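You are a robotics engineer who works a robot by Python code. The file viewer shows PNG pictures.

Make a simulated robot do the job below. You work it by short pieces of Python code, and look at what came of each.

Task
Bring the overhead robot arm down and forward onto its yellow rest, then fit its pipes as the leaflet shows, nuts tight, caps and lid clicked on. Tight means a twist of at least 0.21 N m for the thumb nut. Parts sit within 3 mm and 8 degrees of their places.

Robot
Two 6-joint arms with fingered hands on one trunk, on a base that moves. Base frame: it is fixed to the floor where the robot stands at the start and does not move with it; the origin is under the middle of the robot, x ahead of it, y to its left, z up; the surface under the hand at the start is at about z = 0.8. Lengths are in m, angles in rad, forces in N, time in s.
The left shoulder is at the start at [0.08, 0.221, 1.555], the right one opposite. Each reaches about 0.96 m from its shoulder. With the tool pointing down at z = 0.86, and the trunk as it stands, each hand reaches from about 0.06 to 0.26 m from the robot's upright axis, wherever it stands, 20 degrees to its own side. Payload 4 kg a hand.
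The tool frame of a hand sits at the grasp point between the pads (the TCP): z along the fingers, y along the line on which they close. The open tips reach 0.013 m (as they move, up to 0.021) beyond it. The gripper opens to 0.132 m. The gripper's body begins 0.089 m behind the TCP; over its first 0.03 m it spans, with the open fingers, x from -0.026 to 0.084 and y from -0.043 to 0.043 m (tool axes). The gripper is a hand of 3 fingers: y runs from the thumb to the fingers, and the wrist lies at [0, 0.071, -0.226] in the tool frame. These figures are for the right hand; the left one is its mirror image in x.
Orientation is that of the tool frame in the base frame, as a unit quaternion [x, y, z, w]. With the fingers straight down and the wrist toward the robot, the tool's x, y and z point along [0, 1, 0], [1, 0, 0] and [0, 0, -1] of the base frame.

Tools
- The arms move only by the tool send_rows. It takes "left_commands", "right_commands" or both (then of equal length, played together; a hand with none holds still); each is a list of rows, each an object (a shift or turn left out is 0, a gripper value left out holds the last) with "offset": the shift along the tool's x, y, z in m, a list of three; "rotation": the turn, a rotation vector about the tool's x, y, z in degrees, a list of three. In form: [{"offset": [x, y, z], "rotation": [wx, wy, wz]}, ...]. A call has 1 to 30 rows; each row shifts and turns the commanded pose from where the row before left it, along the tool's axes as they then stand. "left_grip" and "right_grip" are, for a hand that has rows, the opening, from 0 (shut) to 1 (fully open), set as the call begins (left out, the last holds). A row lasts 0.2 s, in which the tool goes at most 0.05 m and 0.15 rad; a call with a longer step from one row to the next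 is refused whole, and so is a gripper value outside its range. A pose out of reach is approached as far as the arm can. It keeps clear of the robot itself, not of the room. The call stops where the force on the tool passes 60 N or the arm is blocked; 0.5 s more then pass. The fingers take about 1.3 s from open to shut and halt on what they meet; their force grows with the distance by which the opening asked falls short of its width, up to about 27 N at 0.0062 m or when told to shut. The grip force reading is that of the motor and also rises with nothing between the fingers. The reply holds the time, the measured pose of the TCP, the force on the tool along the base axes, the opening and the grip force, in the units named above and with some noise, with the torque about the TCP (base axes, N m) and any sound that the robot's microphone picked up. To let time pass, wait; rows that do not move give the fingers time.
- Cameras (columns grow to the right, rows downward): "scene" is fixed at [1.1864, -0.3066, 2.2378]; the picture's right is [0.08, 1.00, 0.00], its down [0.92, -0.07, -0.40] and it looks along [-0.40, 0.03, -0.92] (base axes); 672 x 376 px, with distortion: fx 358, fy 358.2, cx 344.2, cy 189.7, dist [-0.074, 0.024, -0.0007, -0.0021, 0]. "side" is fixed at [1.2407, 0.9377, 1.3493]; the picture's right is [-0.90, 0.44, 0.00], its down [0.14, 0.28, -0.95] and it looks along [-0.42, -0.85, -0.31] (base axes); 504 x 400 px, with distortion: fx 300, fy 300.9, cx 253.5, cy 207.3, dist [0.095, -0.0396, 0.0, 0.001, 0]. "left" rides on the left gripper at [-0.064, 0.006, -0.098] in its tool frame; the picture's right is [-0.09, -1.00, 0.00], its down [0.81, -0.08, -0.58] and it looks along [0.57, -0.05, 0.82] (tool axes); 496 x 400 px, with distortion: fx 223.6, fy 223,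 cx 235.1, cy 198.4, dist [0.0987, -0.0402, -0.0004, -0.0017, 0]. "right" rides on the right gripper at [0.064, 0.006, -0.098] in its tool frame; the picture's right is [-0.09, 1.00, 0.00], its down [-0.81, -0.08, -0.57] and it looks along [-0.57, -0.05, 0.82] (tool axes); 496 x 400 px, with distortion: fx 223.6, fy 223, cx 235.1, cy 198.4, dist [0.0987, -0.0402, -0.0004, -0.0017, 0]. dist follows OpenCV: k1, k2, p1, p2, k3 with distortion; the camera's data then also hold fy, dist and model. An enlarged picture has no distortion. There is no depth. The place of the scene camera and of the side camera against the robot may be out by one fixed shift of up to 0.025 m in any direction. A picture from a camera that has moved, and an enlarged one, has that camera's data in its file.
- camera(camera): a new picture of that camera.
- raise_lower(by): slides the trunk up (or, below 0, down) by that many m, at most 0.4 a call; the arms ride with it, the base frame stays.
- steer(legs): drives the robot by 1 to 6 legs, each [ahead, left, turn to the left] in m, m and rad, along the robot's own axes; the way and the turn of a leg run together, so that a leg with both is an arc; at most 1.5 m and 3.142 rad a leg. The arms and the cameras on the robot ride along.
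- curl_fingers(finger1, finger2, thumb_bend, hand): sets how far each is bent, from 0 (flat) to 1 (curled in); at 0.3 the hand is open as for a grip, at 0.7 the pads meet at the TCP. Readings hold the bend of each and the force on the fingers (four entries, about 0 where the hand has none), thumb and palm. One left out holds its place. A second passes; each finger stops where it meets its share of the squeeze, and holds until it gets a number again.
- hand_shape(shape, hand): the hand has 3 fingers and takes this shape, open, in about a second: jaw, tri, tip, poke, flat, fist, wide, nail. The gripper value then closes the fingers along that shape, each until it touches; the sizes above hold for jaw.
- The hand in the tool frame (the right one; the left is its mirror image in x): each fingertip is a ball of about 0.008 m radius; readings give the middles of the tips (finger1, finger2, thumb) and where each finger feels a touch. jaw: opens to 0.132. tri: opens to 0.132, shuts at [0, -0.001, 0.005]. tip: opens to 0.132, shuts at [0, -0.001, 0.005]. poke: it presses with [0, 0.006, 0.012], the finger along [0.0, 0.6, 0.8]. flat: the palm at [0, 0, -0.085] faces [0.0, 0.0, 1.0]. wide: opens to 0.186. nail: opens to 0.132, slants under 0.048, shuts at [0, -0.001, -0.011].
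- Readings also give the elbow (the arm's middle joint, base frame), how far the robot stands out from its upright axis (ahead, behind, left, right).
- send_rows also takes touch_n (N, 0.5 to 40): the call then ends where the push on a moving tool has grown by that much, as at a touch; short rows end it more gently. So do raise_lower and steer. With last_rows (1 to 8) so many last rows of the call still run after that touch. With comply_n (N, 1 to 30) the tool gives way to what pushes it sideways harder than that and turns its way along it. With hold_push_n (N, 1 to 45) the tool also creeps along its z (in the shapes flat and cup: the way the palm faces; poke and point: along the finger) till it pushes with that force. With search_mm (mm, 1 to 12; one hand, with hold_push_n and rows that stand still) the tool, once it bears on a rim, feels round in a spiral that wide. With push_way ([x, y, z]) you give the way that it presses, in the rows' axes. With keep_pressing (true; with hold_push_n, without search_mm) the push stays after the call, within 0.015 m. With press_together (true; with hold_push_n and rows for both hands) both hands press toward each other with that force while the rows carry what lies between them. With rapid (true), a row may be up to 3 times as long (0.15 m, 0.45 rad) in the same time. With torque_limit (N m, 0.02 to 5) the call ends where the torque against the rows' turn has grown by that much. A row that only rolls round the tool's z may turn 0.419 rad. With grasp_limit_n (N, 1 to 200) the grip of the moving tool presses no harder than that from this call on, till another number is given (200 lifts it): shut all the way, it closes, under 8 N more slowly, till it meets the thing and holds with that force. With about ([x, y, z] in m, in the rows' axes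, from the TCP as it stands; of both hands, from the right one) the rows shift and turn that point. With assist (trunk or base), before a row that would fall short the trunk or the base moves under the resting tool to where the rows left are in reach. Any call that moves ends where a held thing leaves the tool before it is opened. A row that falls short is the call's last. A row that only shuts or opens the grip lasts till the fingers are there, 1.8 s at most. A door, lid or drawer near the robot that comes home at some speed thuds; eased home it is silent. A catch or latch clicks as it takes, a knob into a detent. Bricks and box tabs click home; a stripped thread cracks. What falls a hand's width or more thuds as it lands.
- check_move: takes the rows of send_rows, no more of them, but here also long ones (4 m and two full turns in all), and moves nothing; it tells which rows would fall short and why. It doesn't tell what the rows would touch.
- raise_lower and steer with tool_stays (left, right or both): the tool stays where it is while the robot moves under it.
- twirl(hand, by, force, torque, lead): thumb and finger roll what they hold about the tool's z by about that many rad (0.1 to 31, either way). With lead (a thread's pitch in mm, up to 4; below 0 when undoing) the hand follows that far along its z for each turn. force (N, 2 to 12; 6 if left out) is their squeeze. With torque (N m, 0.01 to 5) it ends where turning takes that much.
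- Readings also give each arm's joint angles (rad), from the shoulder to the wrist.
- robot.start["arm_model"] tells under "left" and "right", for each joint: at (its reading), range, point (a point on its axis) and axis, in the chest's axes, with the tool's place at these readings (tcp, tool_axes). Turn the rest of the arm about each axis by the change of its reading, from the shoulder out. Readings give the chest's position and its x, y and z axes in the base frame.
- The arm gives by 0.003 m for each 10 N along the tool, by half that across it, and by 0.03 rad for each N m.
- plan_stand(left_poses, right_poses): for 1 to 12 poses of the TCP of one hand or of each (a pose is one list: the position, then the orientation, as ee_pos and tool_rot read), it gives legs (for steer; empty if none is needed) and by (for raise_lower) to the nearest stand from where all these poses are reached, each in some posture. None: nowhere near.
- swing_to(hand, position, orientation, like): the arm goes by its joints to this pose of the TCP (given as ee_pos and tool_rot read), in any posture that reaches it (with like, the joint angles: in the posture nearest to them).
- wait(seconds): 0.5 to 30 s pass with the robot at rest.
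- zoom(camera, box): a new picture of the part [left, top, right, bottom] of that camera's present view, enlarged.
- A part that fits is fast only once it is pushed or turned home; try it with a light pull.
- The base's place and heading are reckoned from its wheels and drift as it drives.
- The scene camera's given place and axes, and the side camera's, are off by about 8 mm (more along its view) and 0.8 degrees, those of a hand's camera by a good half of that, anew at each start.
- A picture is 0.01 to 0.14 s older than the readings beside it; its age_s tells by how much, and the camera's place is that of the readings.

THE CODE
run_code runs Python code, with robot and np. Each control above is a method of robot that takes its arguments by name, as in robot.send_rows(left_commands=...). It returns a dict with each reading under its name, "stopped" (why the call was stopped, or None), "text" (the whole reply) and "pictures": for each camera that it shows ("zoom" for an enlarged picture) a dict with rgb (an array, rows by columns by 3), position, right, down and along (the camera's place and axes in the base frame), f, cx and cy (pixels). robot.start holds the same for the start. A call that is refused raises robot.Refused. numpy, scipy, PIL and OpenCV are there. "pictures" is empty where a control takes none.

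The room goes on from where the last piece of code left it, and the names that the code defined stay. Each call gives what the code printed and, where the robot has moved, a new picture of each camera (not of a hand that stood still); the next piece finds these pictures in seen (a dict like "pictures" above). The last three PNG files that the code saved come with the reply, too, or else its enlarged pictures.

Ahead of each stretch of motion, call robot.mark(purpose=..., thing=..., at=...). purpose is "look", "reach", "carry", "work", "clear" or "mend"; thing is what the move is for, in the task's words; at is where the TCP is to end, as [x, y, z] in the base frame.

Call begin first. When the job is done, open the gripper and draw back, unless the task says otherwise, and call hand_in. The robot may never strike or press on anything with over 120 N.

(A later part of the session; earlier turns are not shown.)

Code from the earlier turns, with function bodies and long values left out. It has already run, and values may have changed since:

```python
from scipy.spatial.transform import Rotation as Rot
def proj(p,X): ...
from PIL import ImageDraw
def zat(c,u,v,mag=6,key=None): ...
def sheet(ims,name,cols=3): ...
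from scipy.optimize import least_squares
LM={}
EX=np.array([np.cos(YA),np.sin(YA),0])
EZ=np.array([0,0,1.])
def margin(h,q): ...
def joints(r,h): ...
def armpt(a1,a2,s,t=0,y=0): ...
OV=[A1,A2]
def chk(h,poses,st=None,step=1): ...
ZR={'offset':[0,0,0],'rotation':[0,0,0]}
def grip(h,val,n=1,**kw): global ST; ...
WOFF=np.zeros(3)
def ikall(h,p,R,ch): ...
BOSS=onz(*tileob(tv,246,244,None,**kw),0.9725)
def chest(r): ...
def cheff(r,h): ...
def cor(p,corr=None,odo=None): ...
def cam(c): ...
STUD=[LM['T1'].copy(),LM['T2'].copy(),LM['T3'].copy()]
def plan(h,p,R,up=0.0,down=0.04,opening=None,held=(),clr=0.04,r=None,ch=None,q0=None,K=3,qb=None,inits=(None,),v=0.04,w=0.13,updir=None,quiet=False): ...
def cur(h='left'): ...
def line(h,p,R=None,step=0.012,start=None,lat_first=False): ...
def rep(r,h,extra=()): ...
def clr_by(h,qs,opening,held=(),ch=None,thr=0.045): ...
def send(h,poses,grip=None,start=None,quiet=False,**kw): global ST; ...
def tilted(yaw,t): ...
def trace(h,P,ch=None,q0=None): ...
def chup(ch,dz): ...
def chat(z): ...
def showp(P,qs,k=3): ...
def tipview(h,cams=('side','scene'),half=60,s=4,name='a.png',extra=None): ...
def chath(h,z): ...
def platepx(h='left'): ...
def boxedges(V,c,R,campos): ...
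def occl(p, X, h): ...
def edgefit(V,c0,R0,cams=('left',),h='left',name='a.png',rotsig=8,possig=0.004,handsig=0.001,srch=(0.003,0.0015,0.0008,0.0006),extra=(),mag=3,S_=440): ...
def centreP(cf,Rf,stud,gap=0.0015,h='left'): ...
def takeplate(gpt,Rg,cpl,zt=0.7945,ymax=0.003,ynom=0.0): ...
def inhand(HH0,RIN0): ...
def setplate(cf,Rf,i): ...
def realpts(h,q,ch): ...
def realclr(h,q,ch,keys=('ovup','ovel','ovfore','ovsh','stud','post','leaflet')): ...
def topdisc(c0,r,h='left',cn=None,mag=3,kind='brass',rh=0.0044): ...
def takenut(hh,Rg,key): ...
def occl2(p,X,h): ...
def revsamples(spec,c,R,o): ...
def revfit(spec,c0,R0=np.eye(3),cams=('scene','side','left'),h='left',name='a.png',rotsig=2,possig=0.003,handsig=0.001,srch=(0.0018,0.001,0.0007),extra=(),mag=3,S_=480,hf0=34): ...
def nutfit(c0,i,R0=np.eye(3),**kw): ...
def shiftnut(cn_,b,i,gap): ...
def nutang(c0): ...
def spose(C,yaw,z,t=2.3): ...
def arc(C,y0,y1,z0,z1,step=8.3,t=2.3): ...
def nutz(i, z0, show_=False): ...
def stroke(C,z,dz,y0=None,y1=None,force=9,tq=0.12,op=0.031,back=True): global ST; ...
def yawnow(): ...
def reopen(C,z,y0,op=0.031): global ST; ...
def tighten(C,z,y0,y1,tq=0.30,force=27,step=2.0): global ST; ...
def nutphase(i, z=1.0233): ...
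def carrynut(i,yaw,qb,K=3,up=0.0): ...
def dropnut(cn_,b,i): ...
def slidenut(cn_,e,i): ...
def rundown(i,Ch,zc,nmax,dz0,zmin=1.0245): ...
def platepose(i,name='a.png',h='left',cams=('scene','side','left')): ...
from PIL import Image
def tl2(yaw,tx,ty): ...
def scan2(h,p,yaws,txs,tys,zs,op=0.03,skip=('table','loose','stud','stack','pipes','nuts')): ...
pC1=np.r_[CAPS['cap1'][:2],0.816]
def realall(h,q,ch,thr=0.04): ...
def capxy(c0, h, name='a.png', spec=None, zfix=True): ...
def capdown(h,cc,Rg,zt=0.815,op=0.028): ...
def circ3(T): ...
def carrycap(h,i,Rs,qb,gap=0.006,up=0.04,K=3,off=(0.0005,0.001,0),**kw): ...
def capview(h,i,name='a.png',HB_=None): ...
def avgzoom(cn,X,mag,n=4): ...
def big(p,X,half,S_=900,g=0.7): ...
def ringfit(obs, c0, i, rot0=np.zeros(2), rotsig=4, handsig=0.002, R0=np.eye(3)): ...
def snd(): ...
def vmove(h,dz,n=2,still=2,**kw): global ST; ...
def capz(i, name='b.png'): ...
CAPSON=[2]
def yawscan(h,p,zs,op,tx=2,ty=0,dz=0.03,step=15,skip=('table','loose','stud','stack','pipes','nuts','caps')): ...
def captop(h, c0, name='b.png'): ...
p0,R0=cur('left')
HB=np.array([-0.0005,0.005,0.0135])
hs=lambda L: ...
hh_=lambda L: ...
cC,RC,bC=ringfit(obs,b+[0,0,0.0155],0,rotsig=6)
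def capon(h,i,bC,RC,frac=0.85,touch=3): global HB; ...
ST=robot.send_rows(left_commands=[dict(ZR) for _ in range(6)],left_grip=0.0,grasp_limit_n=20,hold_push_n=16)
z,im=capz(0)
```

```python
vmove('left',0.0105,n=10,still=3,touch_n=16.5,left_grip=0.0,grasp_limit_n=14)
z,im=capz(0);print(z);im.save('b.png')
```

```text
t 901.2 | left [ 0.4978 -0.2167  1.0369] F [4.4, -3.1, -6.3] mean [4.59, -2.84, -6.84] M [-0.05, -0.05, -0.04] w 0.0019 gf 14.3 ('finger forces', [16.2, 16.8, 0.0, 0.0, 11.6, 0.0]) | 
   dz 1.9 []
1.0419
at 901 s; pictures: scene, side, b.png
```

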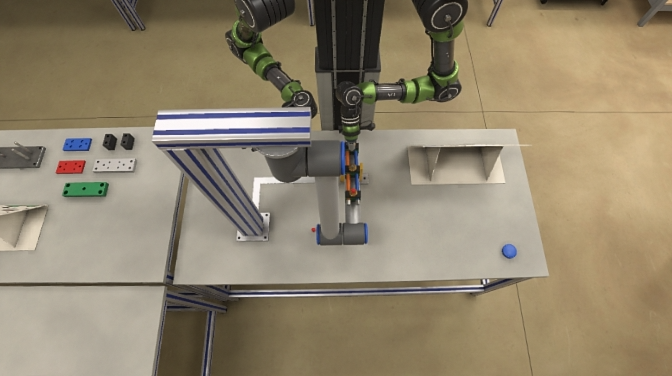

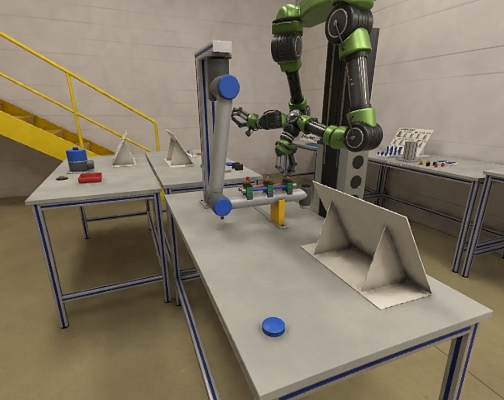

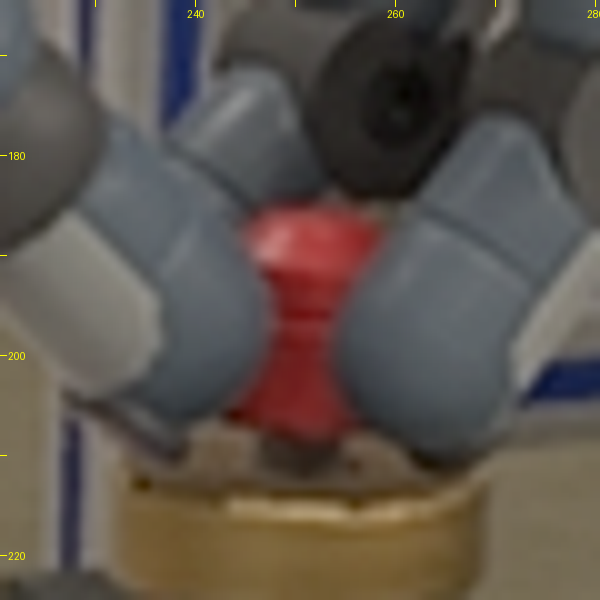

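```python
robot.mark(purpose='clear',thing='red cap',at=[0.497,-0.216,1.075])
grip('left',0.032/0.132,n=2);print(snd());CAPSON.append(0)
z,im=capz(0);print(z,capz(2)[0]);im.save('b.png')
ims=[big(avgzoom('side',LM['lid'],6,2),LM['lid']-[0,0,0.008],90,720),big(avgzoom('scene',LM['lid'],6,2),LM['lid']-[0,0,0.008],60,720),big(avgzoom('side',BOSS,6,2),BOSS,60,720),big(avgzoom('left',BOSS,2.5,1),BOSS,180,720)]
sheet(ims,'a.png',2)
```

```text
t 903.7 | left [ 0.4975 -0.2166  1.0365] F [-0.4, 0.6, 0.9] mean [1.57, -1.12, 0.01] M [0.01, 0.0, -0.01] w 0.0316 gf 0.1 ('finger forces', [0.0, 0.0, 0.1, 0.0, 0.1, 0.0]) ('fingertips', [[-0.012, 0.0241, 0.0049], [0.0123, 0.0244, 0.0053], [0.0001, -0.0242, 0.0039]]) | 
[]
1.0419 1.0422
at 904 s; pictures: scene, left, side, b.png, a.png
```

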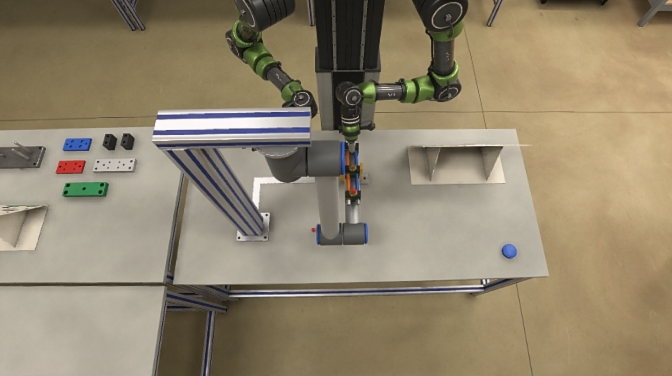

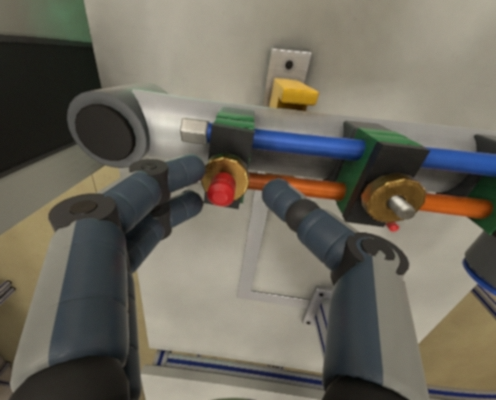

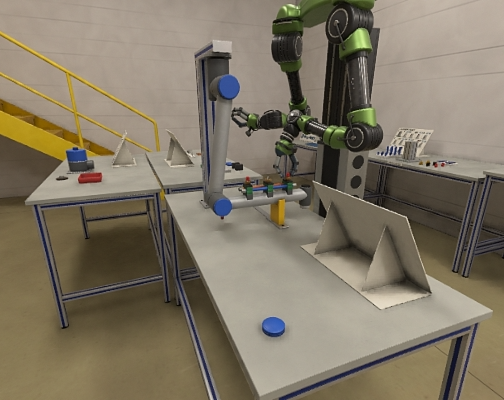

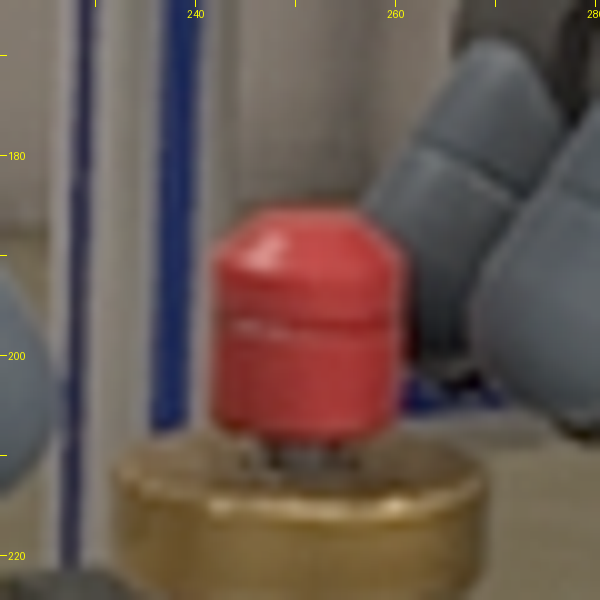

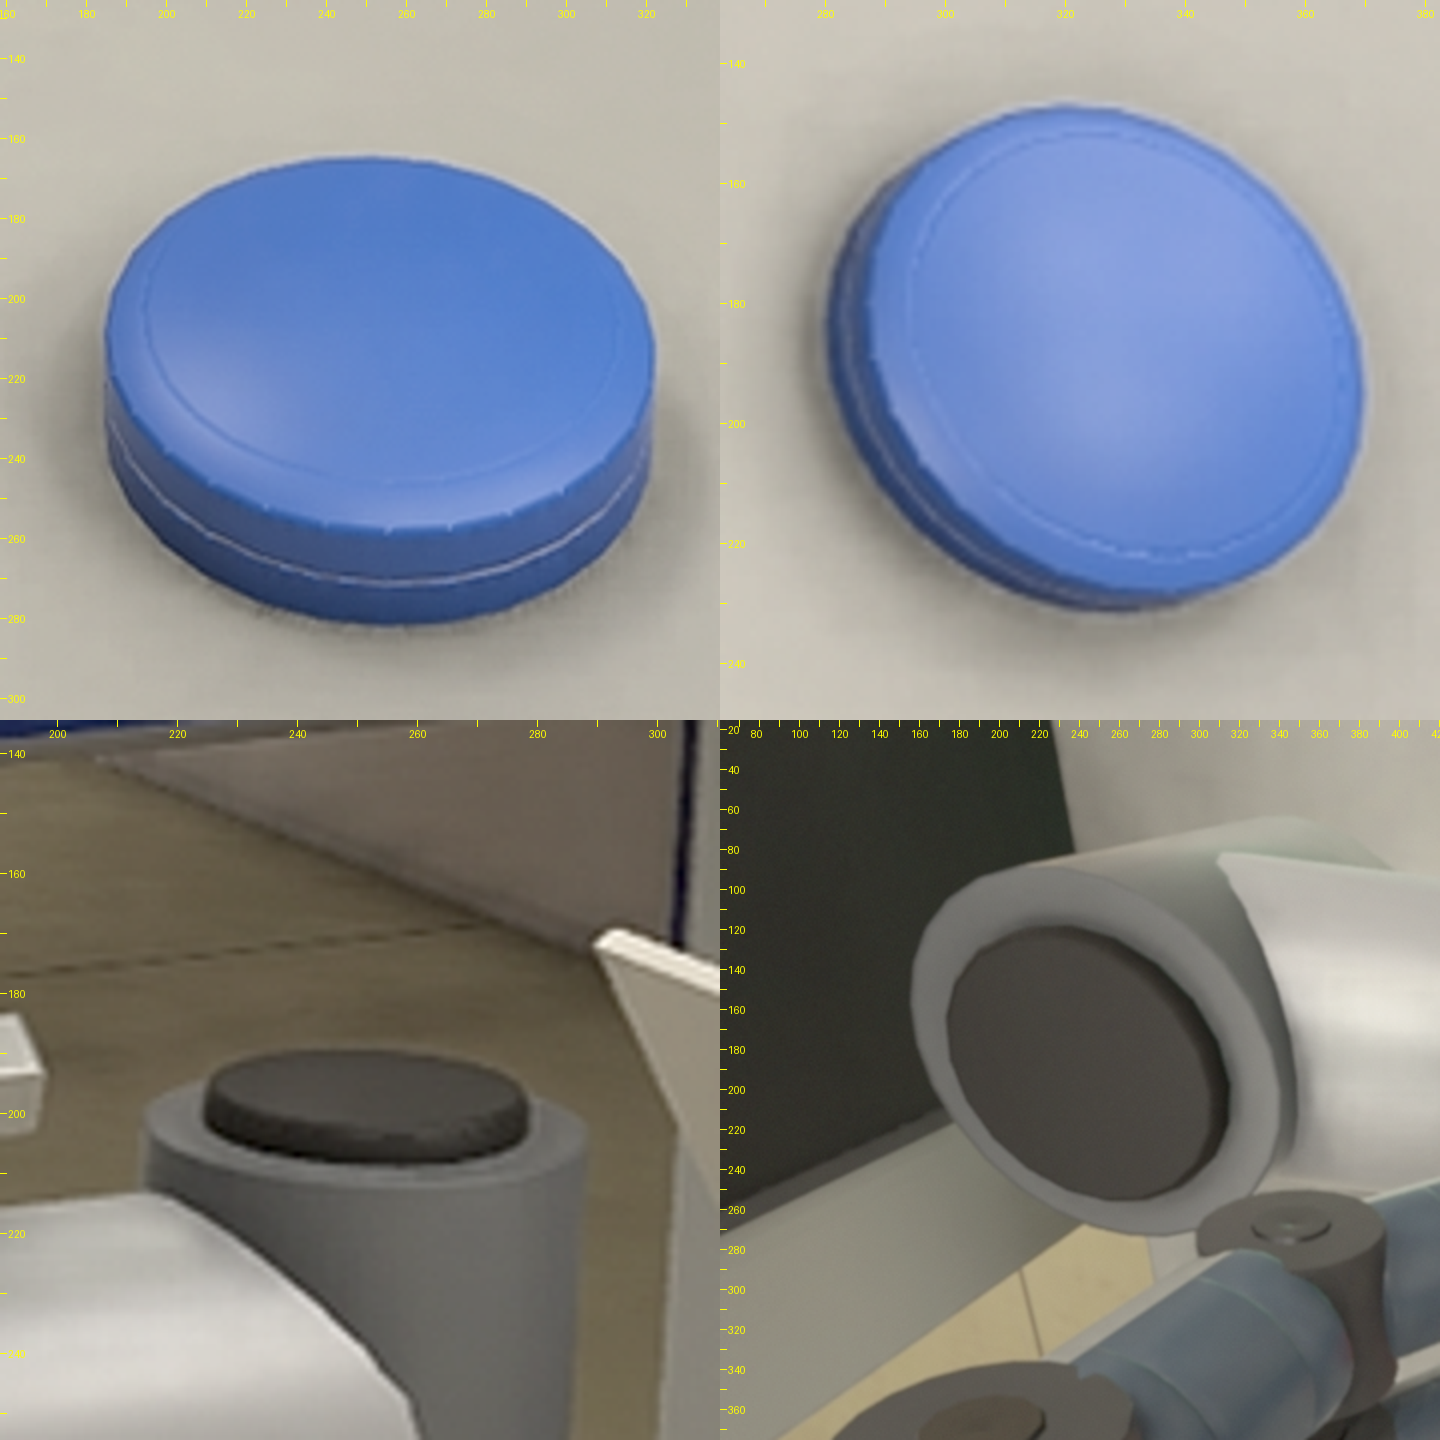

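```python
pL1=avgzoom('side',LM['lid'],6,2);pL2=avgzoom('scene',LM['lid'],6,2)
def ringres(p,c,r,Q,R=np.eye(3)):
    an=np.linspace(0,2*np.pi,720);U=np.stack([np.cos(an),np.sin(an),0*an],1);X=c+r*U@R.T;uv=proj(p,X);mm=np.linalg.norm(c-p['position'])/p['f'];o=[]
    for q in Q:
        j=np.linalg.norm(uv-q,axis=1).argmin();t=uv[(j+1)%719]-uv[j-1];n=np.array([t[1],-t[0]])/np.linalg.norm(t);o.append((q-uv[j])@n*mm*1000)
    return o
a_=lambda L:[np.array([180+(x-86)/4,140+(y-58)/4]) for x,y in L];b_=lambda L:[np.array([280+(x-826)/6,140+(y-63)/6]) for x,y in L]
def f(x):
    c=np.r_[x[:2],0.8014];r=x[2]
    return np.r_[ringres(pL1,c,r,a_([(112,450),(170,548),(260,605),(390,626),(520,606),(610,545),(648,470)])),ringres(pL1,c+[0,0,x[3]],r,a_([(105,335),(165,452),(265,510),(390,531),(512,514),(656,355),(640,285),(125,265)])),
     ringres(pL1,c+[0,0,x[4]],x[5],a_([(145,310),(200,415),(300,470),(400,483),(500,468),(580,415),(615,320)])),ringres(pL1,c+[0,0,x[6]],r,a_([(200,522),(300,573),(400,585),(500,570),(600,505)])),
     ringres(pL2,c,r,b_([(827,320),(860,450),(950,560),(1100,612)])),ringres(pL2,c+[0,0,x[3]],r,b_([(868,300),(900,430),(1000,545),(1150,596),(1300,535),(1365,390),(1290,210),(1070,104)])),ringres(pL2,c+[0,0,x[4]],x[5],b_([(910,290),(1000,495),(1150,560),(1280,510),(1090,133),(950,190)]))]
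s=least_squares(f,[0.912,0.397,0.03,0.0135,0.016,0.025,0.0055],x_scale=0.001);print(s.x,s.fun.round(1));LIDX=s.x
BO=[('all',0.0208,0.0002),('front',0.0215,0.005),('sil',0.0215,0.001,0.0045),('front',0.030,0.0052),('sil',0.030,0.006,0.02)]
cBo,RBo=revfit(BO,BOSS,cams=('scene','side','left'),rotsig=1,possig=0.002,name='a.png',mag=2,S_=560);print(cBo,RBo[:,2])
```

```text
[0.9115 0.3985 0.0287 0.0119 0.0144 0.0249 0.0056] [ 0.5  0.3 -0.2  0.1 -0.2  0.1  0.1 -0.1 -0.  -0.1  0.1 -0.1 -0.2 -0.5  0.   0.2  0.5  0.1  0.1 -0.1  0.2  0.2  0.6 -0.3 -0.4 -0.3  0.6  0.4  0.5 -0.3 -0.
  0.2  0.1 -0.5 -0.6  0.5 -0.2 -0.  -0.2  0.1 -0.5 -0.9  0.3 -0.  -0.1]
rev fit shift [0.2 0.7 0.1] rot [-0.6  0.2] hand off [-0.4  0.4 -0.1] n [0, 274, 253]
[ 0.3907 -0.2081  0.9726] [0.0043 0.0108 0.9999]
at 904 s; pictures: a.png
```

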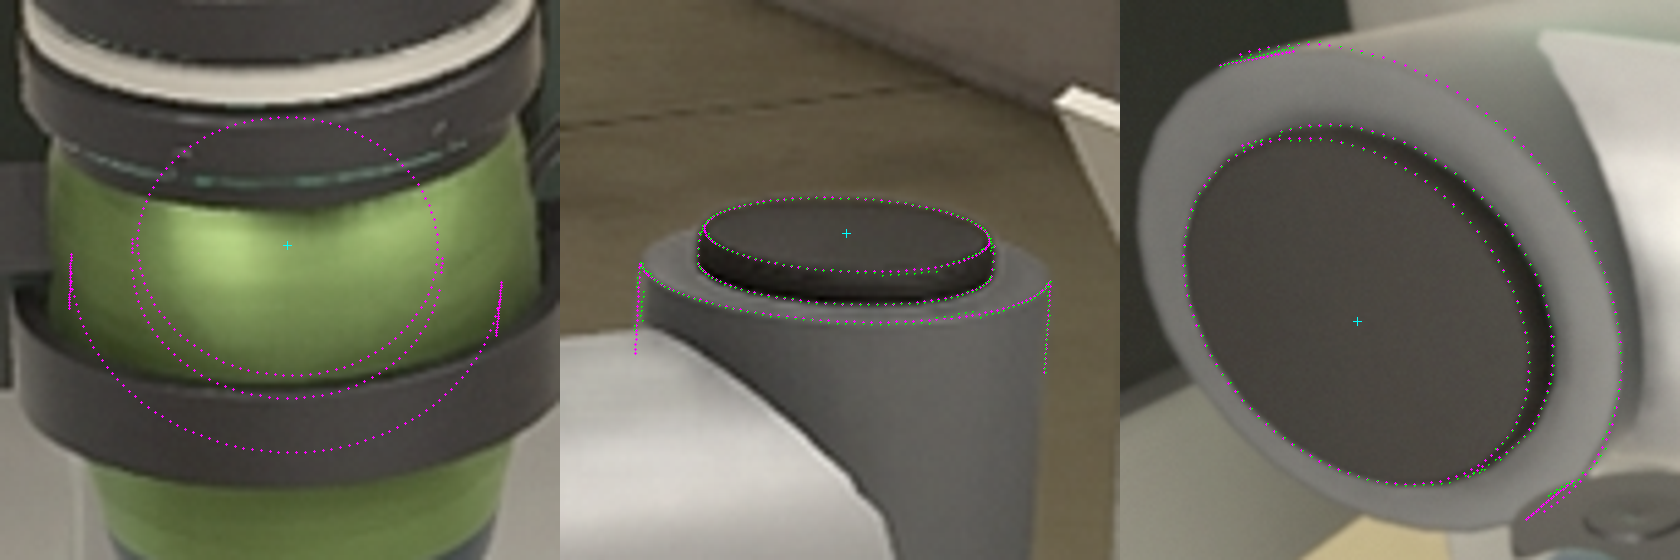

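```python
LM['lid']=np.array([0.9115,0.3985,0.8158]);BOSS=np.array([0.3906,-0.2083,0.9726])
chN=cheff(ST,'left');chR=cheff(ST,'right');zN=chest(ST)[0][2];print(zN)
for z in(1.44,1.425,1.41):
    print(z,[(r[2],round(r[0]*1000),r[7],r[8],r[9][2],r[9][5]) for r in scan2('left',np.r_[LM['lid'][:2],0.814],range(235,285,7),[2],[0],[z],op=0.08) if r[9][4]<0])
for z in(1.584,1.55):
  for d in(0.0,0.03):
    print(z,d,[(r[2],round(r[0]*1000),r[7],r[8],r[5],r[6],r[9][5]) for r in scan2('left',BOSS+[0,0,0.008+d],range(95,125,5),[2],[0],[z],op=0.075,skip=('ovwr','ovfore')) if r[9][4]<0])
print(ST['right_shape'],ST['right_width'],cur('right'),joints(ST,'right').round(2))
```

```text
1.5835
1.44 [(235, 67, 'elbow', 'leaflet', np.float64(0.61), np.float64(-2.63)), (242, 75, 'elbow', 'leaflet', np.float64(0.57), np.float64(-2.43)), (249, 82, 'palm', 'loose', np.float64(0.52), np.float64(-2.25)), (256, 82, 'palm', 'loose', np.float64(0.44), np.float64(-2.07))]
1.425 [(235, 44, 'elbow', 'leaflet', np.float64(0.71), np.float64(-2.66)), (242, 50, 'elbow', 'leaflet', np.float64(0.69), np.float64(-2.48)), (249, 58, 'elbow', 'leaflet', np.float64(0.65), np.float64(-2.31)), (256, 70, 'elbow', 'leaflet', np.float64(0.59), np.float64(-2.14)), (263, 82, 'palm', 'loose', np.float64(0.52), np.float64(-1.98)), (270, 82, 'palm', 'loose', np.float64(0.4), np.float64(-1.81))]
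1.41 [(235, 24, 'elbow', 'leaflet', np.float64(0.8), np.float64(-2.69)), (242, 30, 'elbow', 'leaflet', np.float64(0.77), np.float64(-2.51)), (249, 37, 'elbow', 'leaflet', np.float64(0.74), np.float64(-2.35)), (256, 47, 'elbow', 'leaflet', np.float64(0.69), np.float64(-2.19)), (263, 59, 'elbow', 'leaflet', np.float64(0.64), np.float64(-2.04)), (270, 73, 'elbow', 'leaflet', np.float64(0.56), np.float64(-1.89)), (277, 82, 'palm', 'loose', np.float64(0.46), np.float64(-1.74))]
1.584 0.0 [(95, 31, 'cam', 'caps', np.float64(0.15), 5, np.float64(-2.85)), (100, 33, 'cam', 'caps', np.float64(0.18), 0, np.float64(-2.7)), (105, 36, 'cam', 'caps', np.float64(0.15), 0, np.float64(-2.56)), (110, 40, 'cam', 'caps', np.float64(0.11), 0, np.float64(-2.43)), (115, 38, 'finger', 'pipes', np.float64(0.09), 0, np.float64(-2.31)), (120, 33, 'finger', 'pipes', np.float64(0.06), 0, np.float64(-2.2))]
1.584 0.03 [(95, 57, 'finger', 'pipes', np.float64(0.14), 5, np.float64(-2.87)), (100, 53, 'finger', 'pipes', np.float64(0.18), 0, np.float64(-2.72)), (105, 49, 'finger', 'pipes', np.float64(0.15), 0, np.float64(-2.59)), (110, 46, 'finger', 'pipes', np.float64(0.12), 0, np.float64(-2.46)), (115, 42, 'finger', 'pipes', np.float64(0.09), 0, np.float64(-2.35)), (120, 38, 'finger', 'pipes', np.float64(0.06), 0, np.float64(-2.24))]
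1.55 0.0 [(95, 31, 'cam', 'caps', np.float64(0.13), 5, np.float64(-2.87)), (100, 33, 'cam', 'caps', np.float64(0.18), 0, np.float64(-2.73)), (105, 36, 'cam', 'caps', np.float64(0.15), 0, np.float64(-2.59)), (110, 40, 'cam', 'caps', np.float64(0.12), 0, np.float64(-2.47)), (115, 38, 'finger', 'pipes', np.float64(0.09), 0, np.float64(-2.35)), (120, 33, 'finger', 'pipes', np.float64(0.06), 0, np.float64(-2.25))]
1.55 0.03 [(95, 57, 'finger', 'pipes', np.float64(0.12), 5, np.float64(-2.88)), (100, 53, 'finger', 'pipes', np.float64(0.18), 0, np.float64(-2.75)), (105, 49, 'finger', 'pipes', np.float64(0.15), 0, np.float64(-2.62)), (110, 46, 'finger', 'pipes', np.float64(0.12), 0, np.float64(-2.51)), (115, 42, 'finger', 'pipes', np.float64(0.09), 0, np.float64(-2.4)), (120, 38, 'finger', 'pipes', np.float64(0.06), 0, np.float64(-2.29))]
nail 0.0263 (array([ 0.6303, -0.5499,  1.2844]), array([[ 0.5218,  0.3356,  0.7843],
       [ 0.3659,  0.7424, -0.5612],
       [-0.7706,  0.5798,  0.2646]])) [-0.68 -0.74  2.38 -1.41 -1.8   0.65]
at 904 s; pictures: none, as the robot has not moved
```

```python
ZL=1.415;RL=tilted(258,2.0);pL=np.r_[LM['lid'][:2],0.836+zN-ZL]
qb=[q for q in ikall('left',pL,RL,cheff(ST,'left')) if q[4]<0][0]
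PLh,qs=plan('left',pL,RL,up=0.035,down=0.0,opening=0.08,clr=0.06,qb=qb,v=0.045,w=0.13,K=3)
print(clr_by('left',qs,0.08,thr=0.07));showp(PLh,qs,1);print(chk('left',PLh))
res=scan2('right',pC1,range(135,170,5),(0,2),(-5,-6,-7,-8),(1.584,),op=0.03)
for r in sorted([r for r in res if r[9][4]<0 and r[3]==2],key=lambda r:(r[4],-r[0])):print(r[2:5],round(r[0]*1000),r[7],r[5],r[9])
```

```text
rows 20 len 0.773 free (0.037, 0, 'finger', 'caps') all (0.031, 0, 'finger', 'caps') margin [0.53 0.66 0.13 2.07 0.14 0.48] |j6|min 1.0 qend [ 0.66  0.67  0.78 -0.53 -1.   -2.19] zmax 1.097
{'leaflet': (0.059, 7, 'finger'), 'stud': (0.038, 0, 'finger'), 'stack': (0.045, 0, 'finger'), 'pipes': (0.052, 0, 'finger'), 'nuts': (0.034, 0, 'finger'), 'caps': (0.031, 0, 'finger'), 'column': (0.065, 8, 'elbow'), 'otherarm': (0.048, 0, 'wrist')}
   [ 0.498 -0.217  1.06 ] [-1.34 -0.39  2.27 -0.61 -1.74 -1.96] tilt 6 yaw 177
   [ 0.5   -0.187  1.081] [-1.28 -0.41  2.35 -0.6  -1.81 -2.08] tilt 9 yaw 177
   [ 0.504 -0.146  1.09 ] [-1.19 -0.46  2.4  -0.58 -1.85 -2.21] tilt 15 yaw 178
   [ 0.515 -0.105  1.097] [-1.05 -0.49  2.43 -0.58 -1.87 -2.35] tilt 20 yaw -179
   [ 0.543 -0.076  1.091] [-0.87 -0.48  2.39 -0.62 -1.84 -2.43] tilt 23 yaw -173
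   [ 0.573 -0.053  1.079] [-0.72 -0.44  2.32 -0.67 -1.79 -2.47] tilt 24 yaw -166
   [ 0.604 -0.029  1.066] [-0.57 -0.4   2.24 -0.71 -1.73 -2.49] tilt 25 yaw -159
   [ 0.634 -0.     1.053] [-0.42 -0.35  2.15 -0.75 -1.67 -2.5 ] tilt 26 yaw -153
   [0.662 0.031 1.042] [-0.28 -0.29  2.07 -0.78 -1.61 -2.5 ] tilt 27 yaw -147
   [0.687 0.064 1.033] [-0.14 -0.23  1.98 -0.79 -1.55 -2.51] tilt 27 yaw -141
   [0.712 0.099 1.026] [-0.01 -0.16  1.9  -0.78 -1.5  -2.51] tilt 26 yaw -136
   [0.737 0.134 1.021] [ 0.11 -0.08  1.82 -0.75 -1.46 -2.52] tilt 24 yaw -131
   [0.763 0.168 1.017] [ 0.22  0.01  1.73 -0.71 -1.42 -2.52] tilt 21 yaw -127
   [0.788 0.203 1.015] [ 0.32  0.1   1.63 -0.66 -1.38 -2.5 ] tilt 18 yaw -122
   [0.814 0.238 1.012] [ 0.4   0.19  1.52 -0.62 -1.33 -2.48] tilt 15 yaw -119
   [0.839 0.273 1.009] [ 0.47  0.28  1.39 -0.59 -1.28 -2.43] tilt 12 yaw -115
   [0.863 0.308 1.005] [ 0.52  0.38  1.24 -0.57 -1.21 -2.38] tilt 9 yaw -112
   [0.885 0.345 1.003] [ 0.58  0.49  1.06 -0.55 -1.13 -2.31] tilt 5 yaw -108
   [0.905 0.383 1.003] [ 0.63  0.62  0.86 -0.54 -1.04 -2.23] tilt 2 yaw -104
   [0.912 0.398 1.004] [ 0.66  0.67  0.78 -0.53 -1.   -2.19] tilt 2 yaw -102
   [0.912 0.398 1.004] [ 0.66  0.67  0.78 -0.53 -1.   -2.19] tilt 2 yaw -102
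every row is in reach
(155, 2, -8) 11 palm 0.82 [-0.22 -0.08  1.26 -0.47 -0.6  -2.18]
(160, 2, -8) 11 palm 0.66 [-0.2  -0.09  1.27 -0.37 -0.56 -2.35]
(150, 2, -8) 10 palm 0.97 [-0.24 -0.08  1.26 -0.55 -0.65 -2.03]
(140, 2, -8) 9 palm 1.0 [-0.28 -0.07  1.25 -0.66 -0.76 -1.79]
(145, 2, -8) 9 palm 1.01 [-0.26 -0.08  1.26 -0.61 -0.71 -1.9 ]
(165, 2, -8) 9 palm 0.48 [-0.18 -0.09  1.26 -0.26 -0.53 -2.53]
(135, 2, -8) 8 palm 0.99 [-0.29 -0.06  1.24 -0.69 -0.82 -1.68]
(155, 2, -7) 9 palm 0.83 [-0.23 -0.08  1.26 -0.49 -0.62 -2.17]
(160, 2, -7) 9 palm 0.68 [-0.21 -0.08  1.26 -0.4  -0.58 -2.33]
(150, 2, -7) 8 palm 0.97 [-0.25 -0.08  1.26 -0.56 -0.67 -2.03]
(140, 2, -7) 7 palm 0.99 [-0.28 -0.06  1.24 -0.66 -0.78 -1.79]
(145, 2, -7) 7 palm 1.0 [-0.27 -0.07  1.25 -0.62 -0.73 -1.9 ]
(165, 2, -7) 7 palm 0.5 [-0.19 -0.08  1.26 -0.29 -0.55 -2.5 ]
(135, 2, -7) 6 palm 0.98 [-0.3  -0.05  1.23 -0.69 -0.84 -1.69]
(155, 2, -6) 7 palm 0.85 [-0.24 -0.07  1.26 -0.51 -0.64 -2.16]
(160, 2, -6) 7 palm 0.69 [-0.22 -0.08  1.26 -0.43 -0.59 -2.31]
(145, 2, -6) 6 palm 0.99 [-0.27 -0.06  1.24 -0.63 -0.74 -1.9 ]
(150, 2, -6) 6 palm 0.98 [-0.26 -0.07  1.25 -0.58 -0.69 -2.02]
(140, 2, -6) 5 palm 0.99 [-0.29 -0.05  1.24 -0.67 -0.8  -1.79]
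(165, 2, -6) 5 palm 0.53 [-0.2  -0.08  1.26 -0.32 -0.56 -2.48]
(135, 2, -6) 4 palm 0.98 [-0.31 -0.05  1.23 -0.7  -0.86 -1.69]
(155, 2, -5) 5 palm 0.86 [-0.25 -0.07  1.25 -0.53 -0.66 -2.14]
(160, 2, -5) 5 palm 0.71 [-0.23 -0.07  1.26 -0.45 -0.61 -2.29]
(145, 2, -5) 4 palm 0.99 [-0.28 -0.06  1.24 -0.64 -0.76 -1.9 ]
(150, 2, -5) 4 palm 0.99 [-0.27 -0.06  1.25 -0.59 -0.71 -2.01]
(140, 2, -5) 3 palm 0.98 [-0.3  -0.05  1.23 -0.67 -0.82 -1.79]
(165, 2, -5) 3 palm 0.55 [-0.21 -0.08  1.26 -0.36 -0.57 -2.45]
(135, 2, -5) 2 palm 0.97 [-0.31 -0.04  1.22 -0.7  -0.88 -1.69]
at 904 s; pictures: scene, side
```

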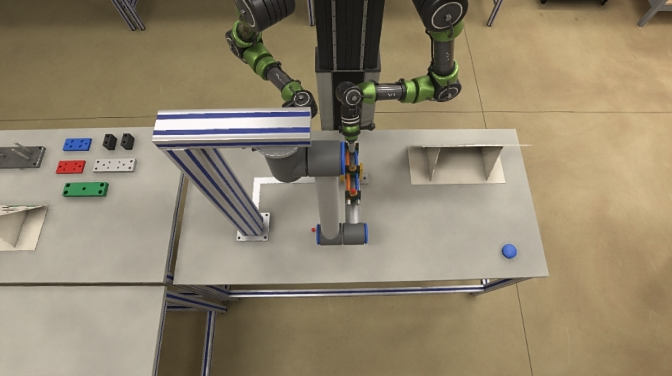

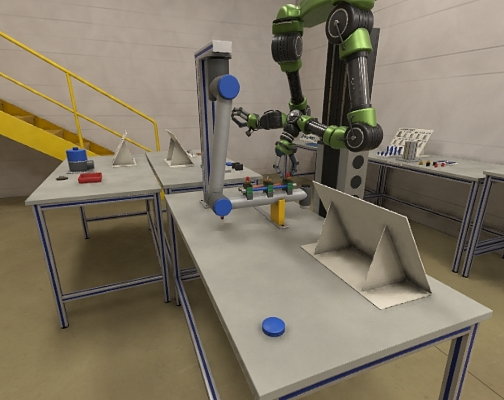

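```python
PLh,qs=plan('left',pL,RL,up=0.035,down=0.0,opening=0.08,clr=0.045,qb=qb,v=0.045,w=0.13,K=3)
cl=clr_by('left',qs,0.08,thr=0.06);print(cl);showp(PLh,qs,2);t=chk('left',PLh);print(t)
assert 'every row' in t and min(v[0] for k,v in cl.items() if v[1]>1)>0.035
robot.mark(purpose='reach',thing='blue lid',at=[float(x) for x in pL])
p0,R0=cur('left');send('left',[(p0+[0,0,0.008],R0)]+PLh,start=(p0,R0),grip=0.08/0.132);print(chest(ST)[0],snd())
```

```text
rows 19 len 0.763 free (0.035, 1, 'finger', 'caps') all (0.031, 0, 'finger', 'caps') margin [0.53 0.76 0.14 2.23 0.14 0.44] |j6|min 1.0 qend [ 0.66  0.67  0.78 -0.53 -1.   -2.19] zmax 1.112
{'stud': (0.038, 0, 'finger'), 'stack': (0.046, 0, 'finger'), 'pipes': (0.052, 0, 'finger'), 'nuts': (0.035, 0, 'finger'), 'caps': (0.031, 0, 'finger'), 'otherarm': (0.048, 0, 'wrist')}
   [ 0.498 -0.217  1.061] [-1.34 -0.39  2.27 -0.61 -1.74 -1.96] tilt 6 yaw 177
   [ 0.536 -0.157  1.102] [-1.   -0.39  2.41 -0.53 -1.85 -2.25] tilt 13 yaw -175
   [ 0.589 -0.087  1.109] [-0.61 -0.36  2.4  -0.51 -1.85 -2.47] tilt 17 yaw -164
   [ 0.646 -0.023  1.086] [-0.32 -0.29  2.26 -0.57 -1.74 -2.54] tilt 18 yaw -151
   [0.695 0.047 1.06 ] [-0.08 -0.2   2.09 -0.63 -1.63 -2.56] tilt 19 yaw -140
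   [0.742 0.121 1.041] [ 0.15 -0.06  1.9  -0.63 -1.53 -2.55] tilt 18 yaw -130
   [0.791 0.194 1.029] [ 0.34  0.1   1.68 -0.58 -1.44 -2.52] tilt 15 yaw -122
   [0.84  0.268 1.018] [ 0.48  0.29  1.42 -0.54 -1.32 -2.45] tilt 10 yaw -114
   [0.886 0.344 1.007] [ 0.58  0.5   1.07 -0.53 -1.15 -2.31] tilt 5 yaw -107
   [0.912 0.398 1.004] [ 0.66  0.67  0.78 -0.53 -1.   -2.19] tilt 2 yaw -102
   [0.912 0.398 1.004] [ 0.66  0.67  0.78 -0.53 -1.   -2.19] tilt 2 yaw -102
every row is in reach
Traceback (most recent call last):
  File "code231", line 3, in <module>
    assert 'every row' in t and min(v[0] for k,v in cl.items() if v[1]>1)>0.035
                                ~~~^^^^^^^^^^^^^^^^^^^^^^^^^^^^^^^^^^^^^^
ValueError: min() iterable argument is empty
at 904 s; pictures: scene, side
```

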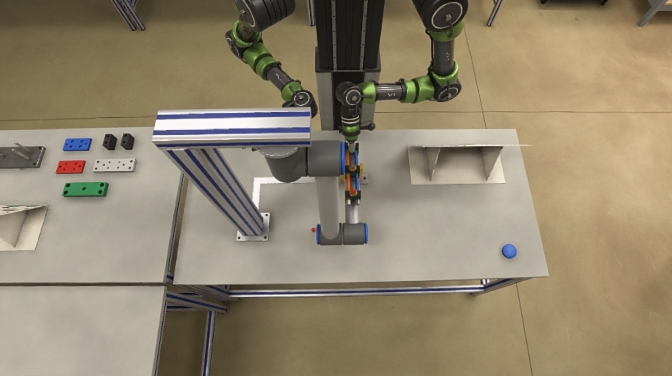

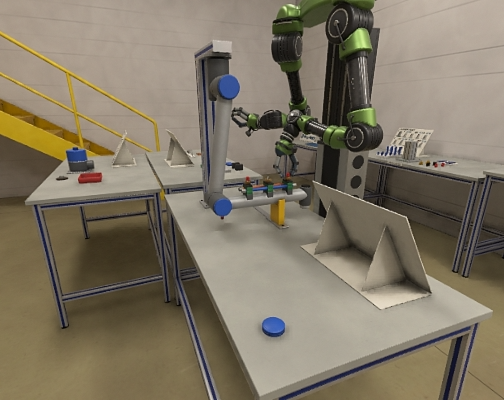

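```python
robot.mark(purpose='reach',thing='blue lid',at=[float(x) for x in pL])
p0,R0=cur('left');send('left',[(p0+[0,0,0.008],R0)]+PLh,start=(p0,R0),grip=0.08/0.132);print(chest(ST)[0],snd())
print(capz(0)[0],capz(2)[0])
# the overhead elbow's end, checked against my model
a1,a2=OV;E0=armpt(a1,a2,0,0,-0.137)+WOFF;print(E0,armpt(a1,a2,0,0,0.051)+WOFF)
an=np.linspace(0,2*np.pi,60);ims=[]
for cn in('scene','right'):
    C=cor(cam(cn));uv=proj(C,E0)[0];print(cn,uv)
    if not(0<uv[0]<C['rgb'].shape[1] and 0<uv[1]<C['rgb'].shape[0]):continue
    p=cor(zat(cn,*uv,5));im=Image.fromarray(p['rgb']).resize((p['rgb'].shape[1]*2,p['rgb'].shape[0]*2),Image.BICUBIC);d=ImageDraw.Draw(im)
    for q in proj(p,E0+0.043*(np.cos(an)[:,None]*EX+np.sin(an)[:,None]*EZ))*2+0.5:d.ellipse([q[0]-1,q[1]-1,q[0]+1,q[1]+1],fill='magenta')
    ims.append(im)
sheet(ims,'a.png',1)
```

```text
t 908.8 | left [0.9097 0.3997 1.0072] F [-0.1, 0.5, -0.4] mean None M [0.0, 0.03, 0.0] w 0.0799 gf 0.2 | 
   at [0.9102 0.3996 1.007 ] err [-1.3  1.1  2.5] mm [0.03 0.08 0.17] deg
[ 0.3159 -0.2119  1.5832] []
1.0591 1.0422
[ 0.8115 -0.3714  0.9319] [ 0.8224 -0.1837  0.9319]
scene [316.4105 234.2929]
right [286.5693 536.6013]
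at 909 s; pictures: scene, left, side, a.png
```

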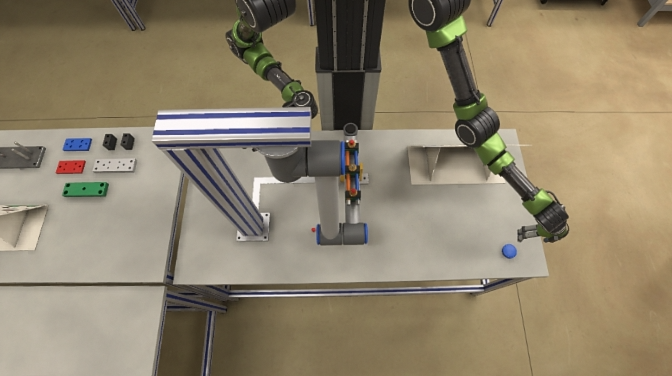

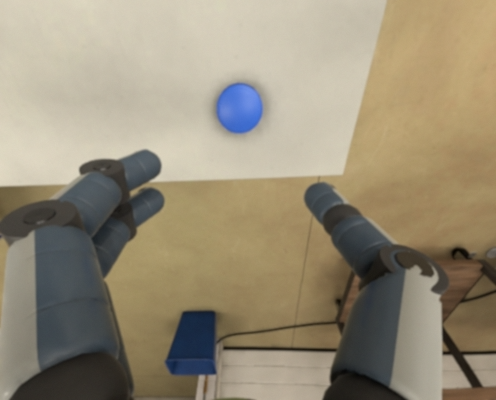

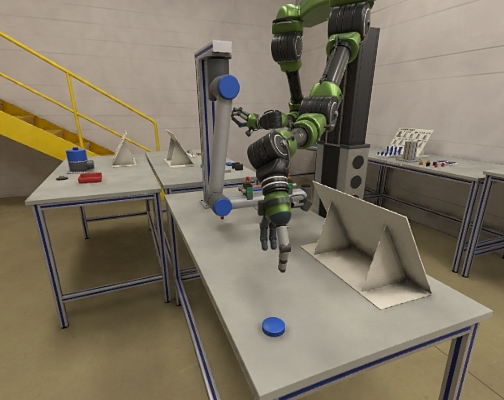

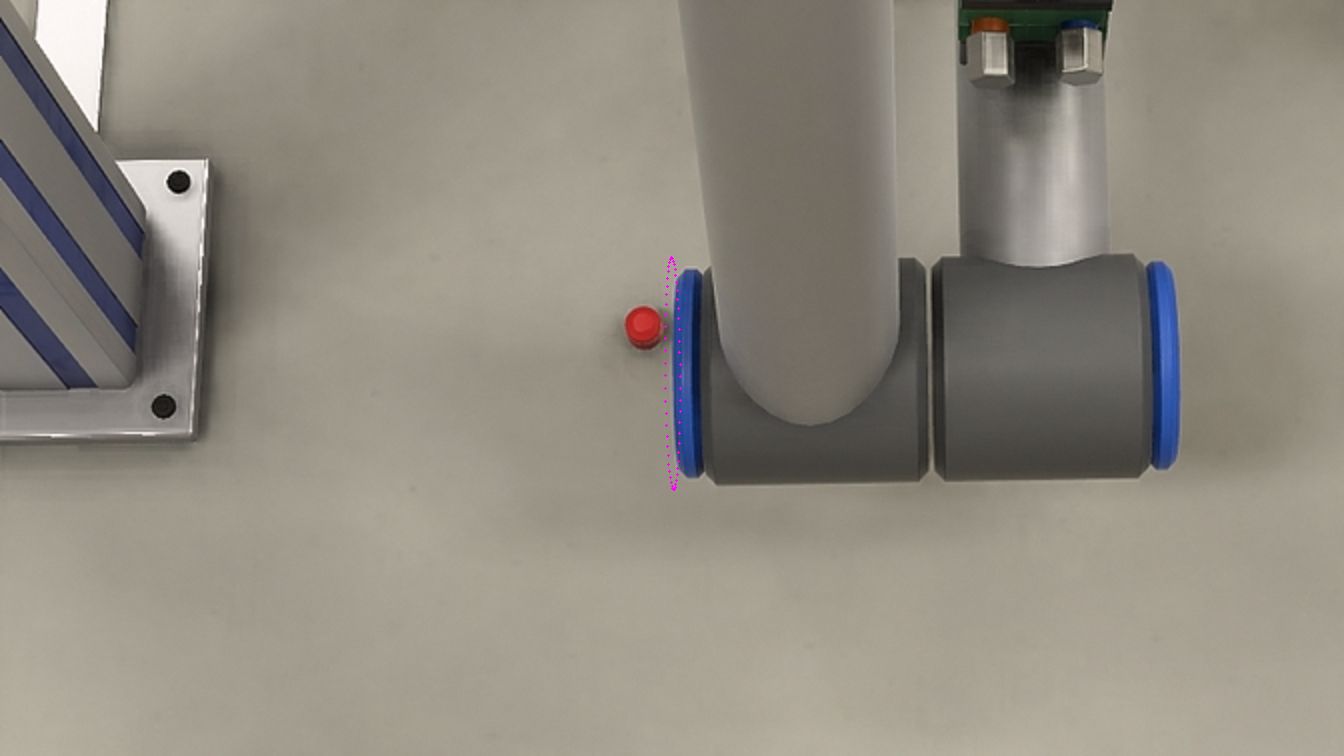

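```python
chN=cheff(ST,'left');chR=cheff(ST,'right');zN=chest(ST)[0][2];by=ZL-zN;print(by)
worst_=1
for dz in np.linspace(0,by-0.02,6):
    a=clr_by('left',[joints(ST,'left')],0.08,ch=chup(chN,dz),thr=0.06);b=clr_by('right',[joints(ST,'right')],0.026,ch=chup(chR,dz),thr=0.06);print(round(dz,3),a,b)
```

```text
-0.1681999999999999
0.0 {} {'post': (0.056, 0, 'finger')}
-0.038 {} {'post': (0.056, 0, 'finger')}
-0.075 {} {'post': (0.056, 0, 'finger')}
-0.113 {} {'post': (0.056, 0, 'finger')}
-0.151 {'table': (0.041, 0, 'finger'), 'leaflet': (0.053, 0, 'elbow'), 'loose': (0.031, 0, 'finger')} {'post': (0.056, 0, 'finger')}
-0.188 {'table': (0.003, 0, 'finger'), 'leaflet': (0.024, 0, 'elbow'), 'loose': (0.01, 0, 'finger')} {'post': (0.056, 0, 'finger')}
at 909 s; pictures: none, as the robot has not moved
```

```python
robot.mark(purpose='reach',thing='blue lid',at=[0.9115,0.3985,0.816])
ST=robot.raise_lower(by=-0.163);rep(ST,'left');print(chest(ST)[0],cur('left')[0],cur('right')[0])
LID=[('all',0.0249,0.0001),('all',0.0287,0.0026),('sil',0.0287,0.003,0.014),('front',0.0287,0.0144)]
cl_,Rl_=revfit(LID,LM['lid'],cams=('scene','side','left'),rotsig=0.2,possig=0.002,name='a.png',mag=2,S_=560,handsig=0.003,srch=(0.003,0.0015,0.0008));print(cl_)
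cH,_=revfit(LID,LM['lid'],cams=('left',),rotsig=0.2,possig=0.003,name='b.png',mag=2,S_=560,srch=(0.003,0.0015,0.0008));p0,R0=cur('left');print(cH,R0.T@(cH-p0))
```

```text
t 911.2 | left [0.9087 0.3983 0.8448] F [-0.2, -0.9, -1.1] mean None M [-0.01, 0.0, 0.0] w 0.0799 gf 0.0 | 
[ 0.3157 -0.213   1.4203] [0.9101 0.3983 0.8436] [ 0.6302 -0.5485  1.122 ]
rev fit shift [0.1 0.3 0.4] rot [-0.  0.] hand off [-0.7 -0.  -2.3] n [171, 238, 233]
[0.9116 0.3988 0.8162]
rev fit shift [-0.6  0.2 -1.8] rot [0.  0.1] hand off [0. 0. 0.] n [233]
[0.9109 0.3987 0.814 ] [ 0.0008 -0.0016  0.0296]
at 911 s; pictures: scene, right, left, side, a.png, b.png
```

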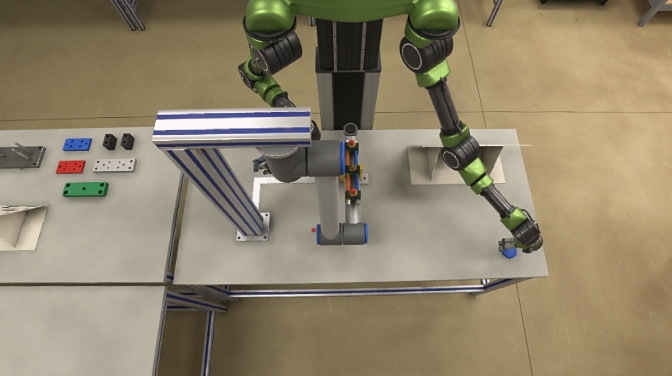

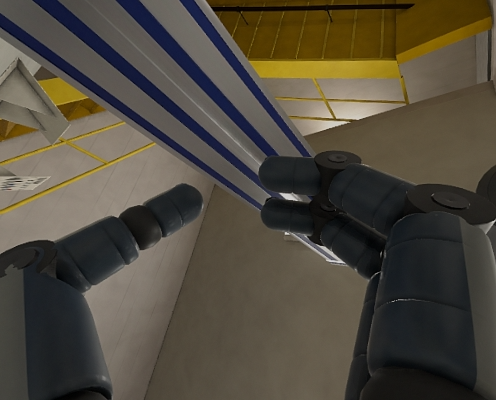

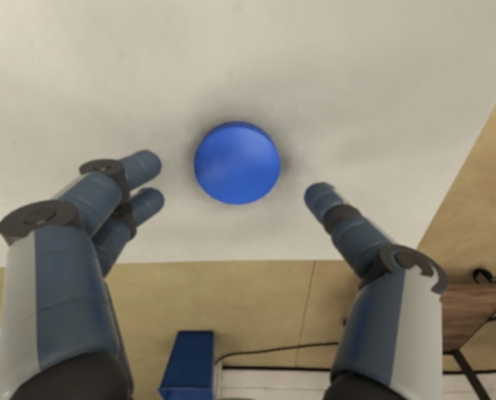

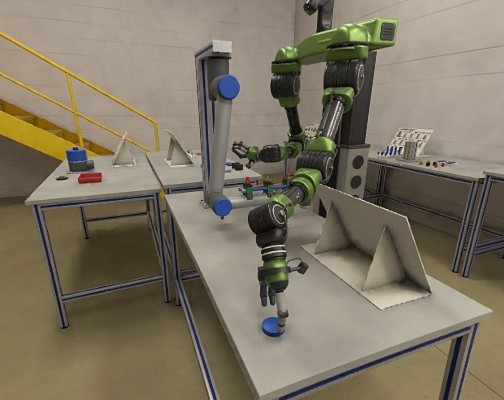

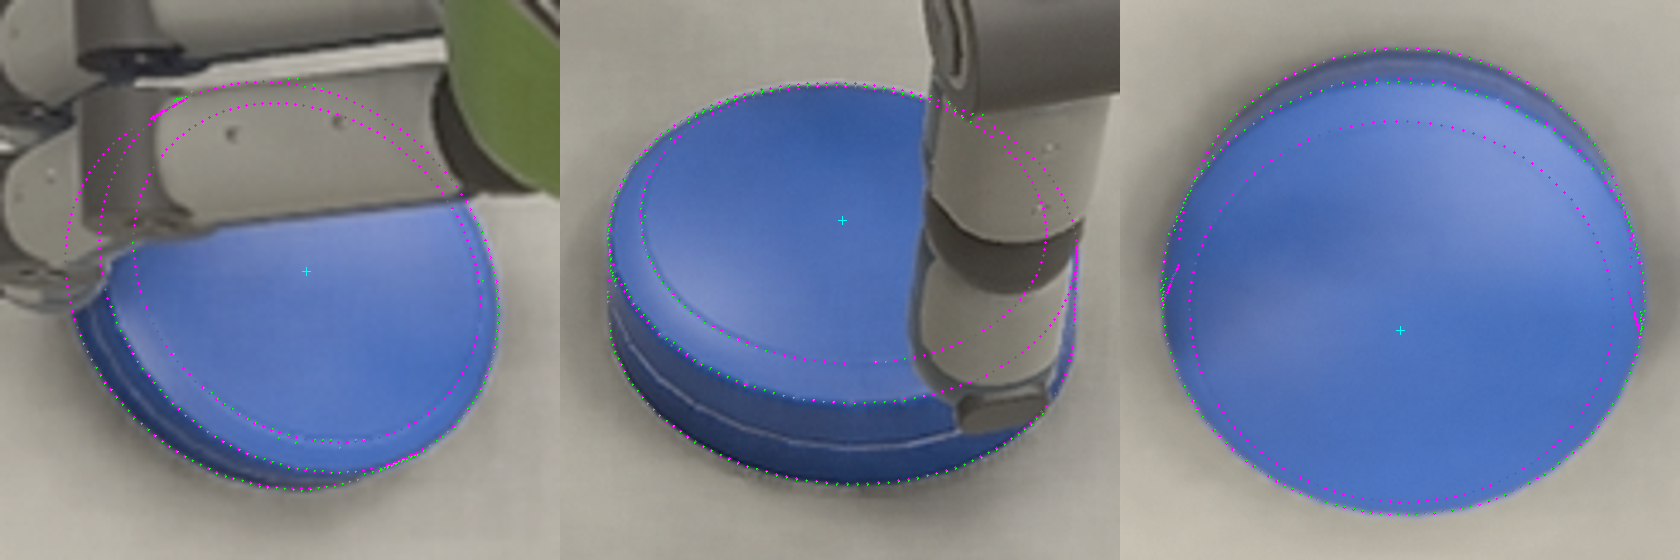

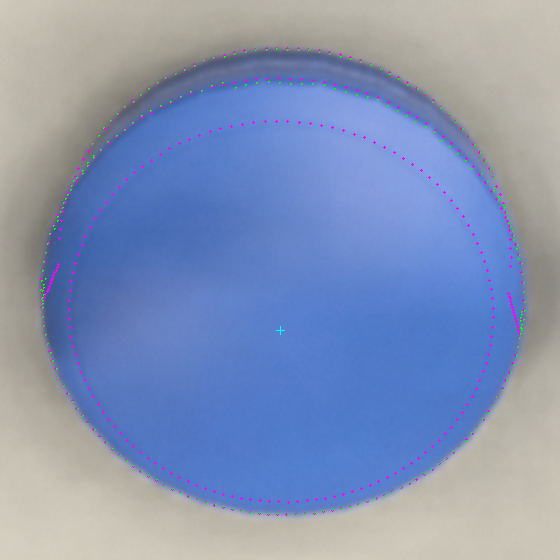

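```python
print(ST['left_fingertips'])
RL=tilted(258,0.7);t=cH[:2]-(RL@np.array([0,0.0005,0.005]))[:2];p0,R0=cur('left')
P=line('left',np.r_[t,0.821],RL,step=0.007,start=(p0,R0),lat_first=True)+[(np.r_[t,z],RL) for z in(0.819,0.817,0.815,0.813,0.811,0.809)]
qs=trace('left',P);print(clr_by('left',qs,0.072),qs[-1].round(2))
send('left',P,start=(p0,R0),touch_n=2.0,grip=0.072/0.132);print(chest(ST)[0],ST['left_finger forces'])
T=tipview('left',name='b.png',half=90,s=4);print('tip heights',((T[:,2]-0.8014)*1000).round(1))
cH,_=revfit(LID,cH,cams=('left',),rotsig=0.2,possig=0.003,name='a.png',mag=2,S_=560,srch=(0.003,0.0015,0.0008));p0,R0=cur('left');print(cH,R0.T@(cH-p0))
```

```text
[[-0.0118, 0.0468, 0.0055], [0.0126, 0.0476, 0.0045], [-0.0012, -0.0486, 0.004]]
{'table': (-0.006, 9, 'finger'), 'loose': (0.007, 9, 'finger')} [ 0.65  0.7   0.63 -0.6  -0.89 -2.09]
t 913.8 | left [0.9097 0.4014 0.8145] F [0.3, 0.6, 0.9] mean None M [0.02, -0.02, 0.0] w 0.0711 gf 0.3 | stopped in row 10 (left hand): the force on the tool changed by as much as was asked; the commanded pose now lies on the row's line, as far along as the tool got
   at [0.9104 0.4006 0.8147] err [-0.6  1.4  5.7] mm [-0.04 -0.11  0.22] deg
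[ 0.3156 -0.2129  1.4205] [0.1, 0.0, 0.1, 0.1, 0.7, 0.1]
tips [[0.8898, 0.36, 0.8102], [0.9129, 0.3545, 0.8098], [0.9201, 0.4446, 0.8097]]
tip heights [8.8 8.4 8.3]
rev fit shift [-0.5  1.2  1.5] rot [0.  0.1] hand off [0. 0. 0.] n [259]
[0.9104 0.4    0.8155] [ 0.0002  0.0007 -0.0008]
at 914 s; pictures: scene, left, side, b.png, a.png
```

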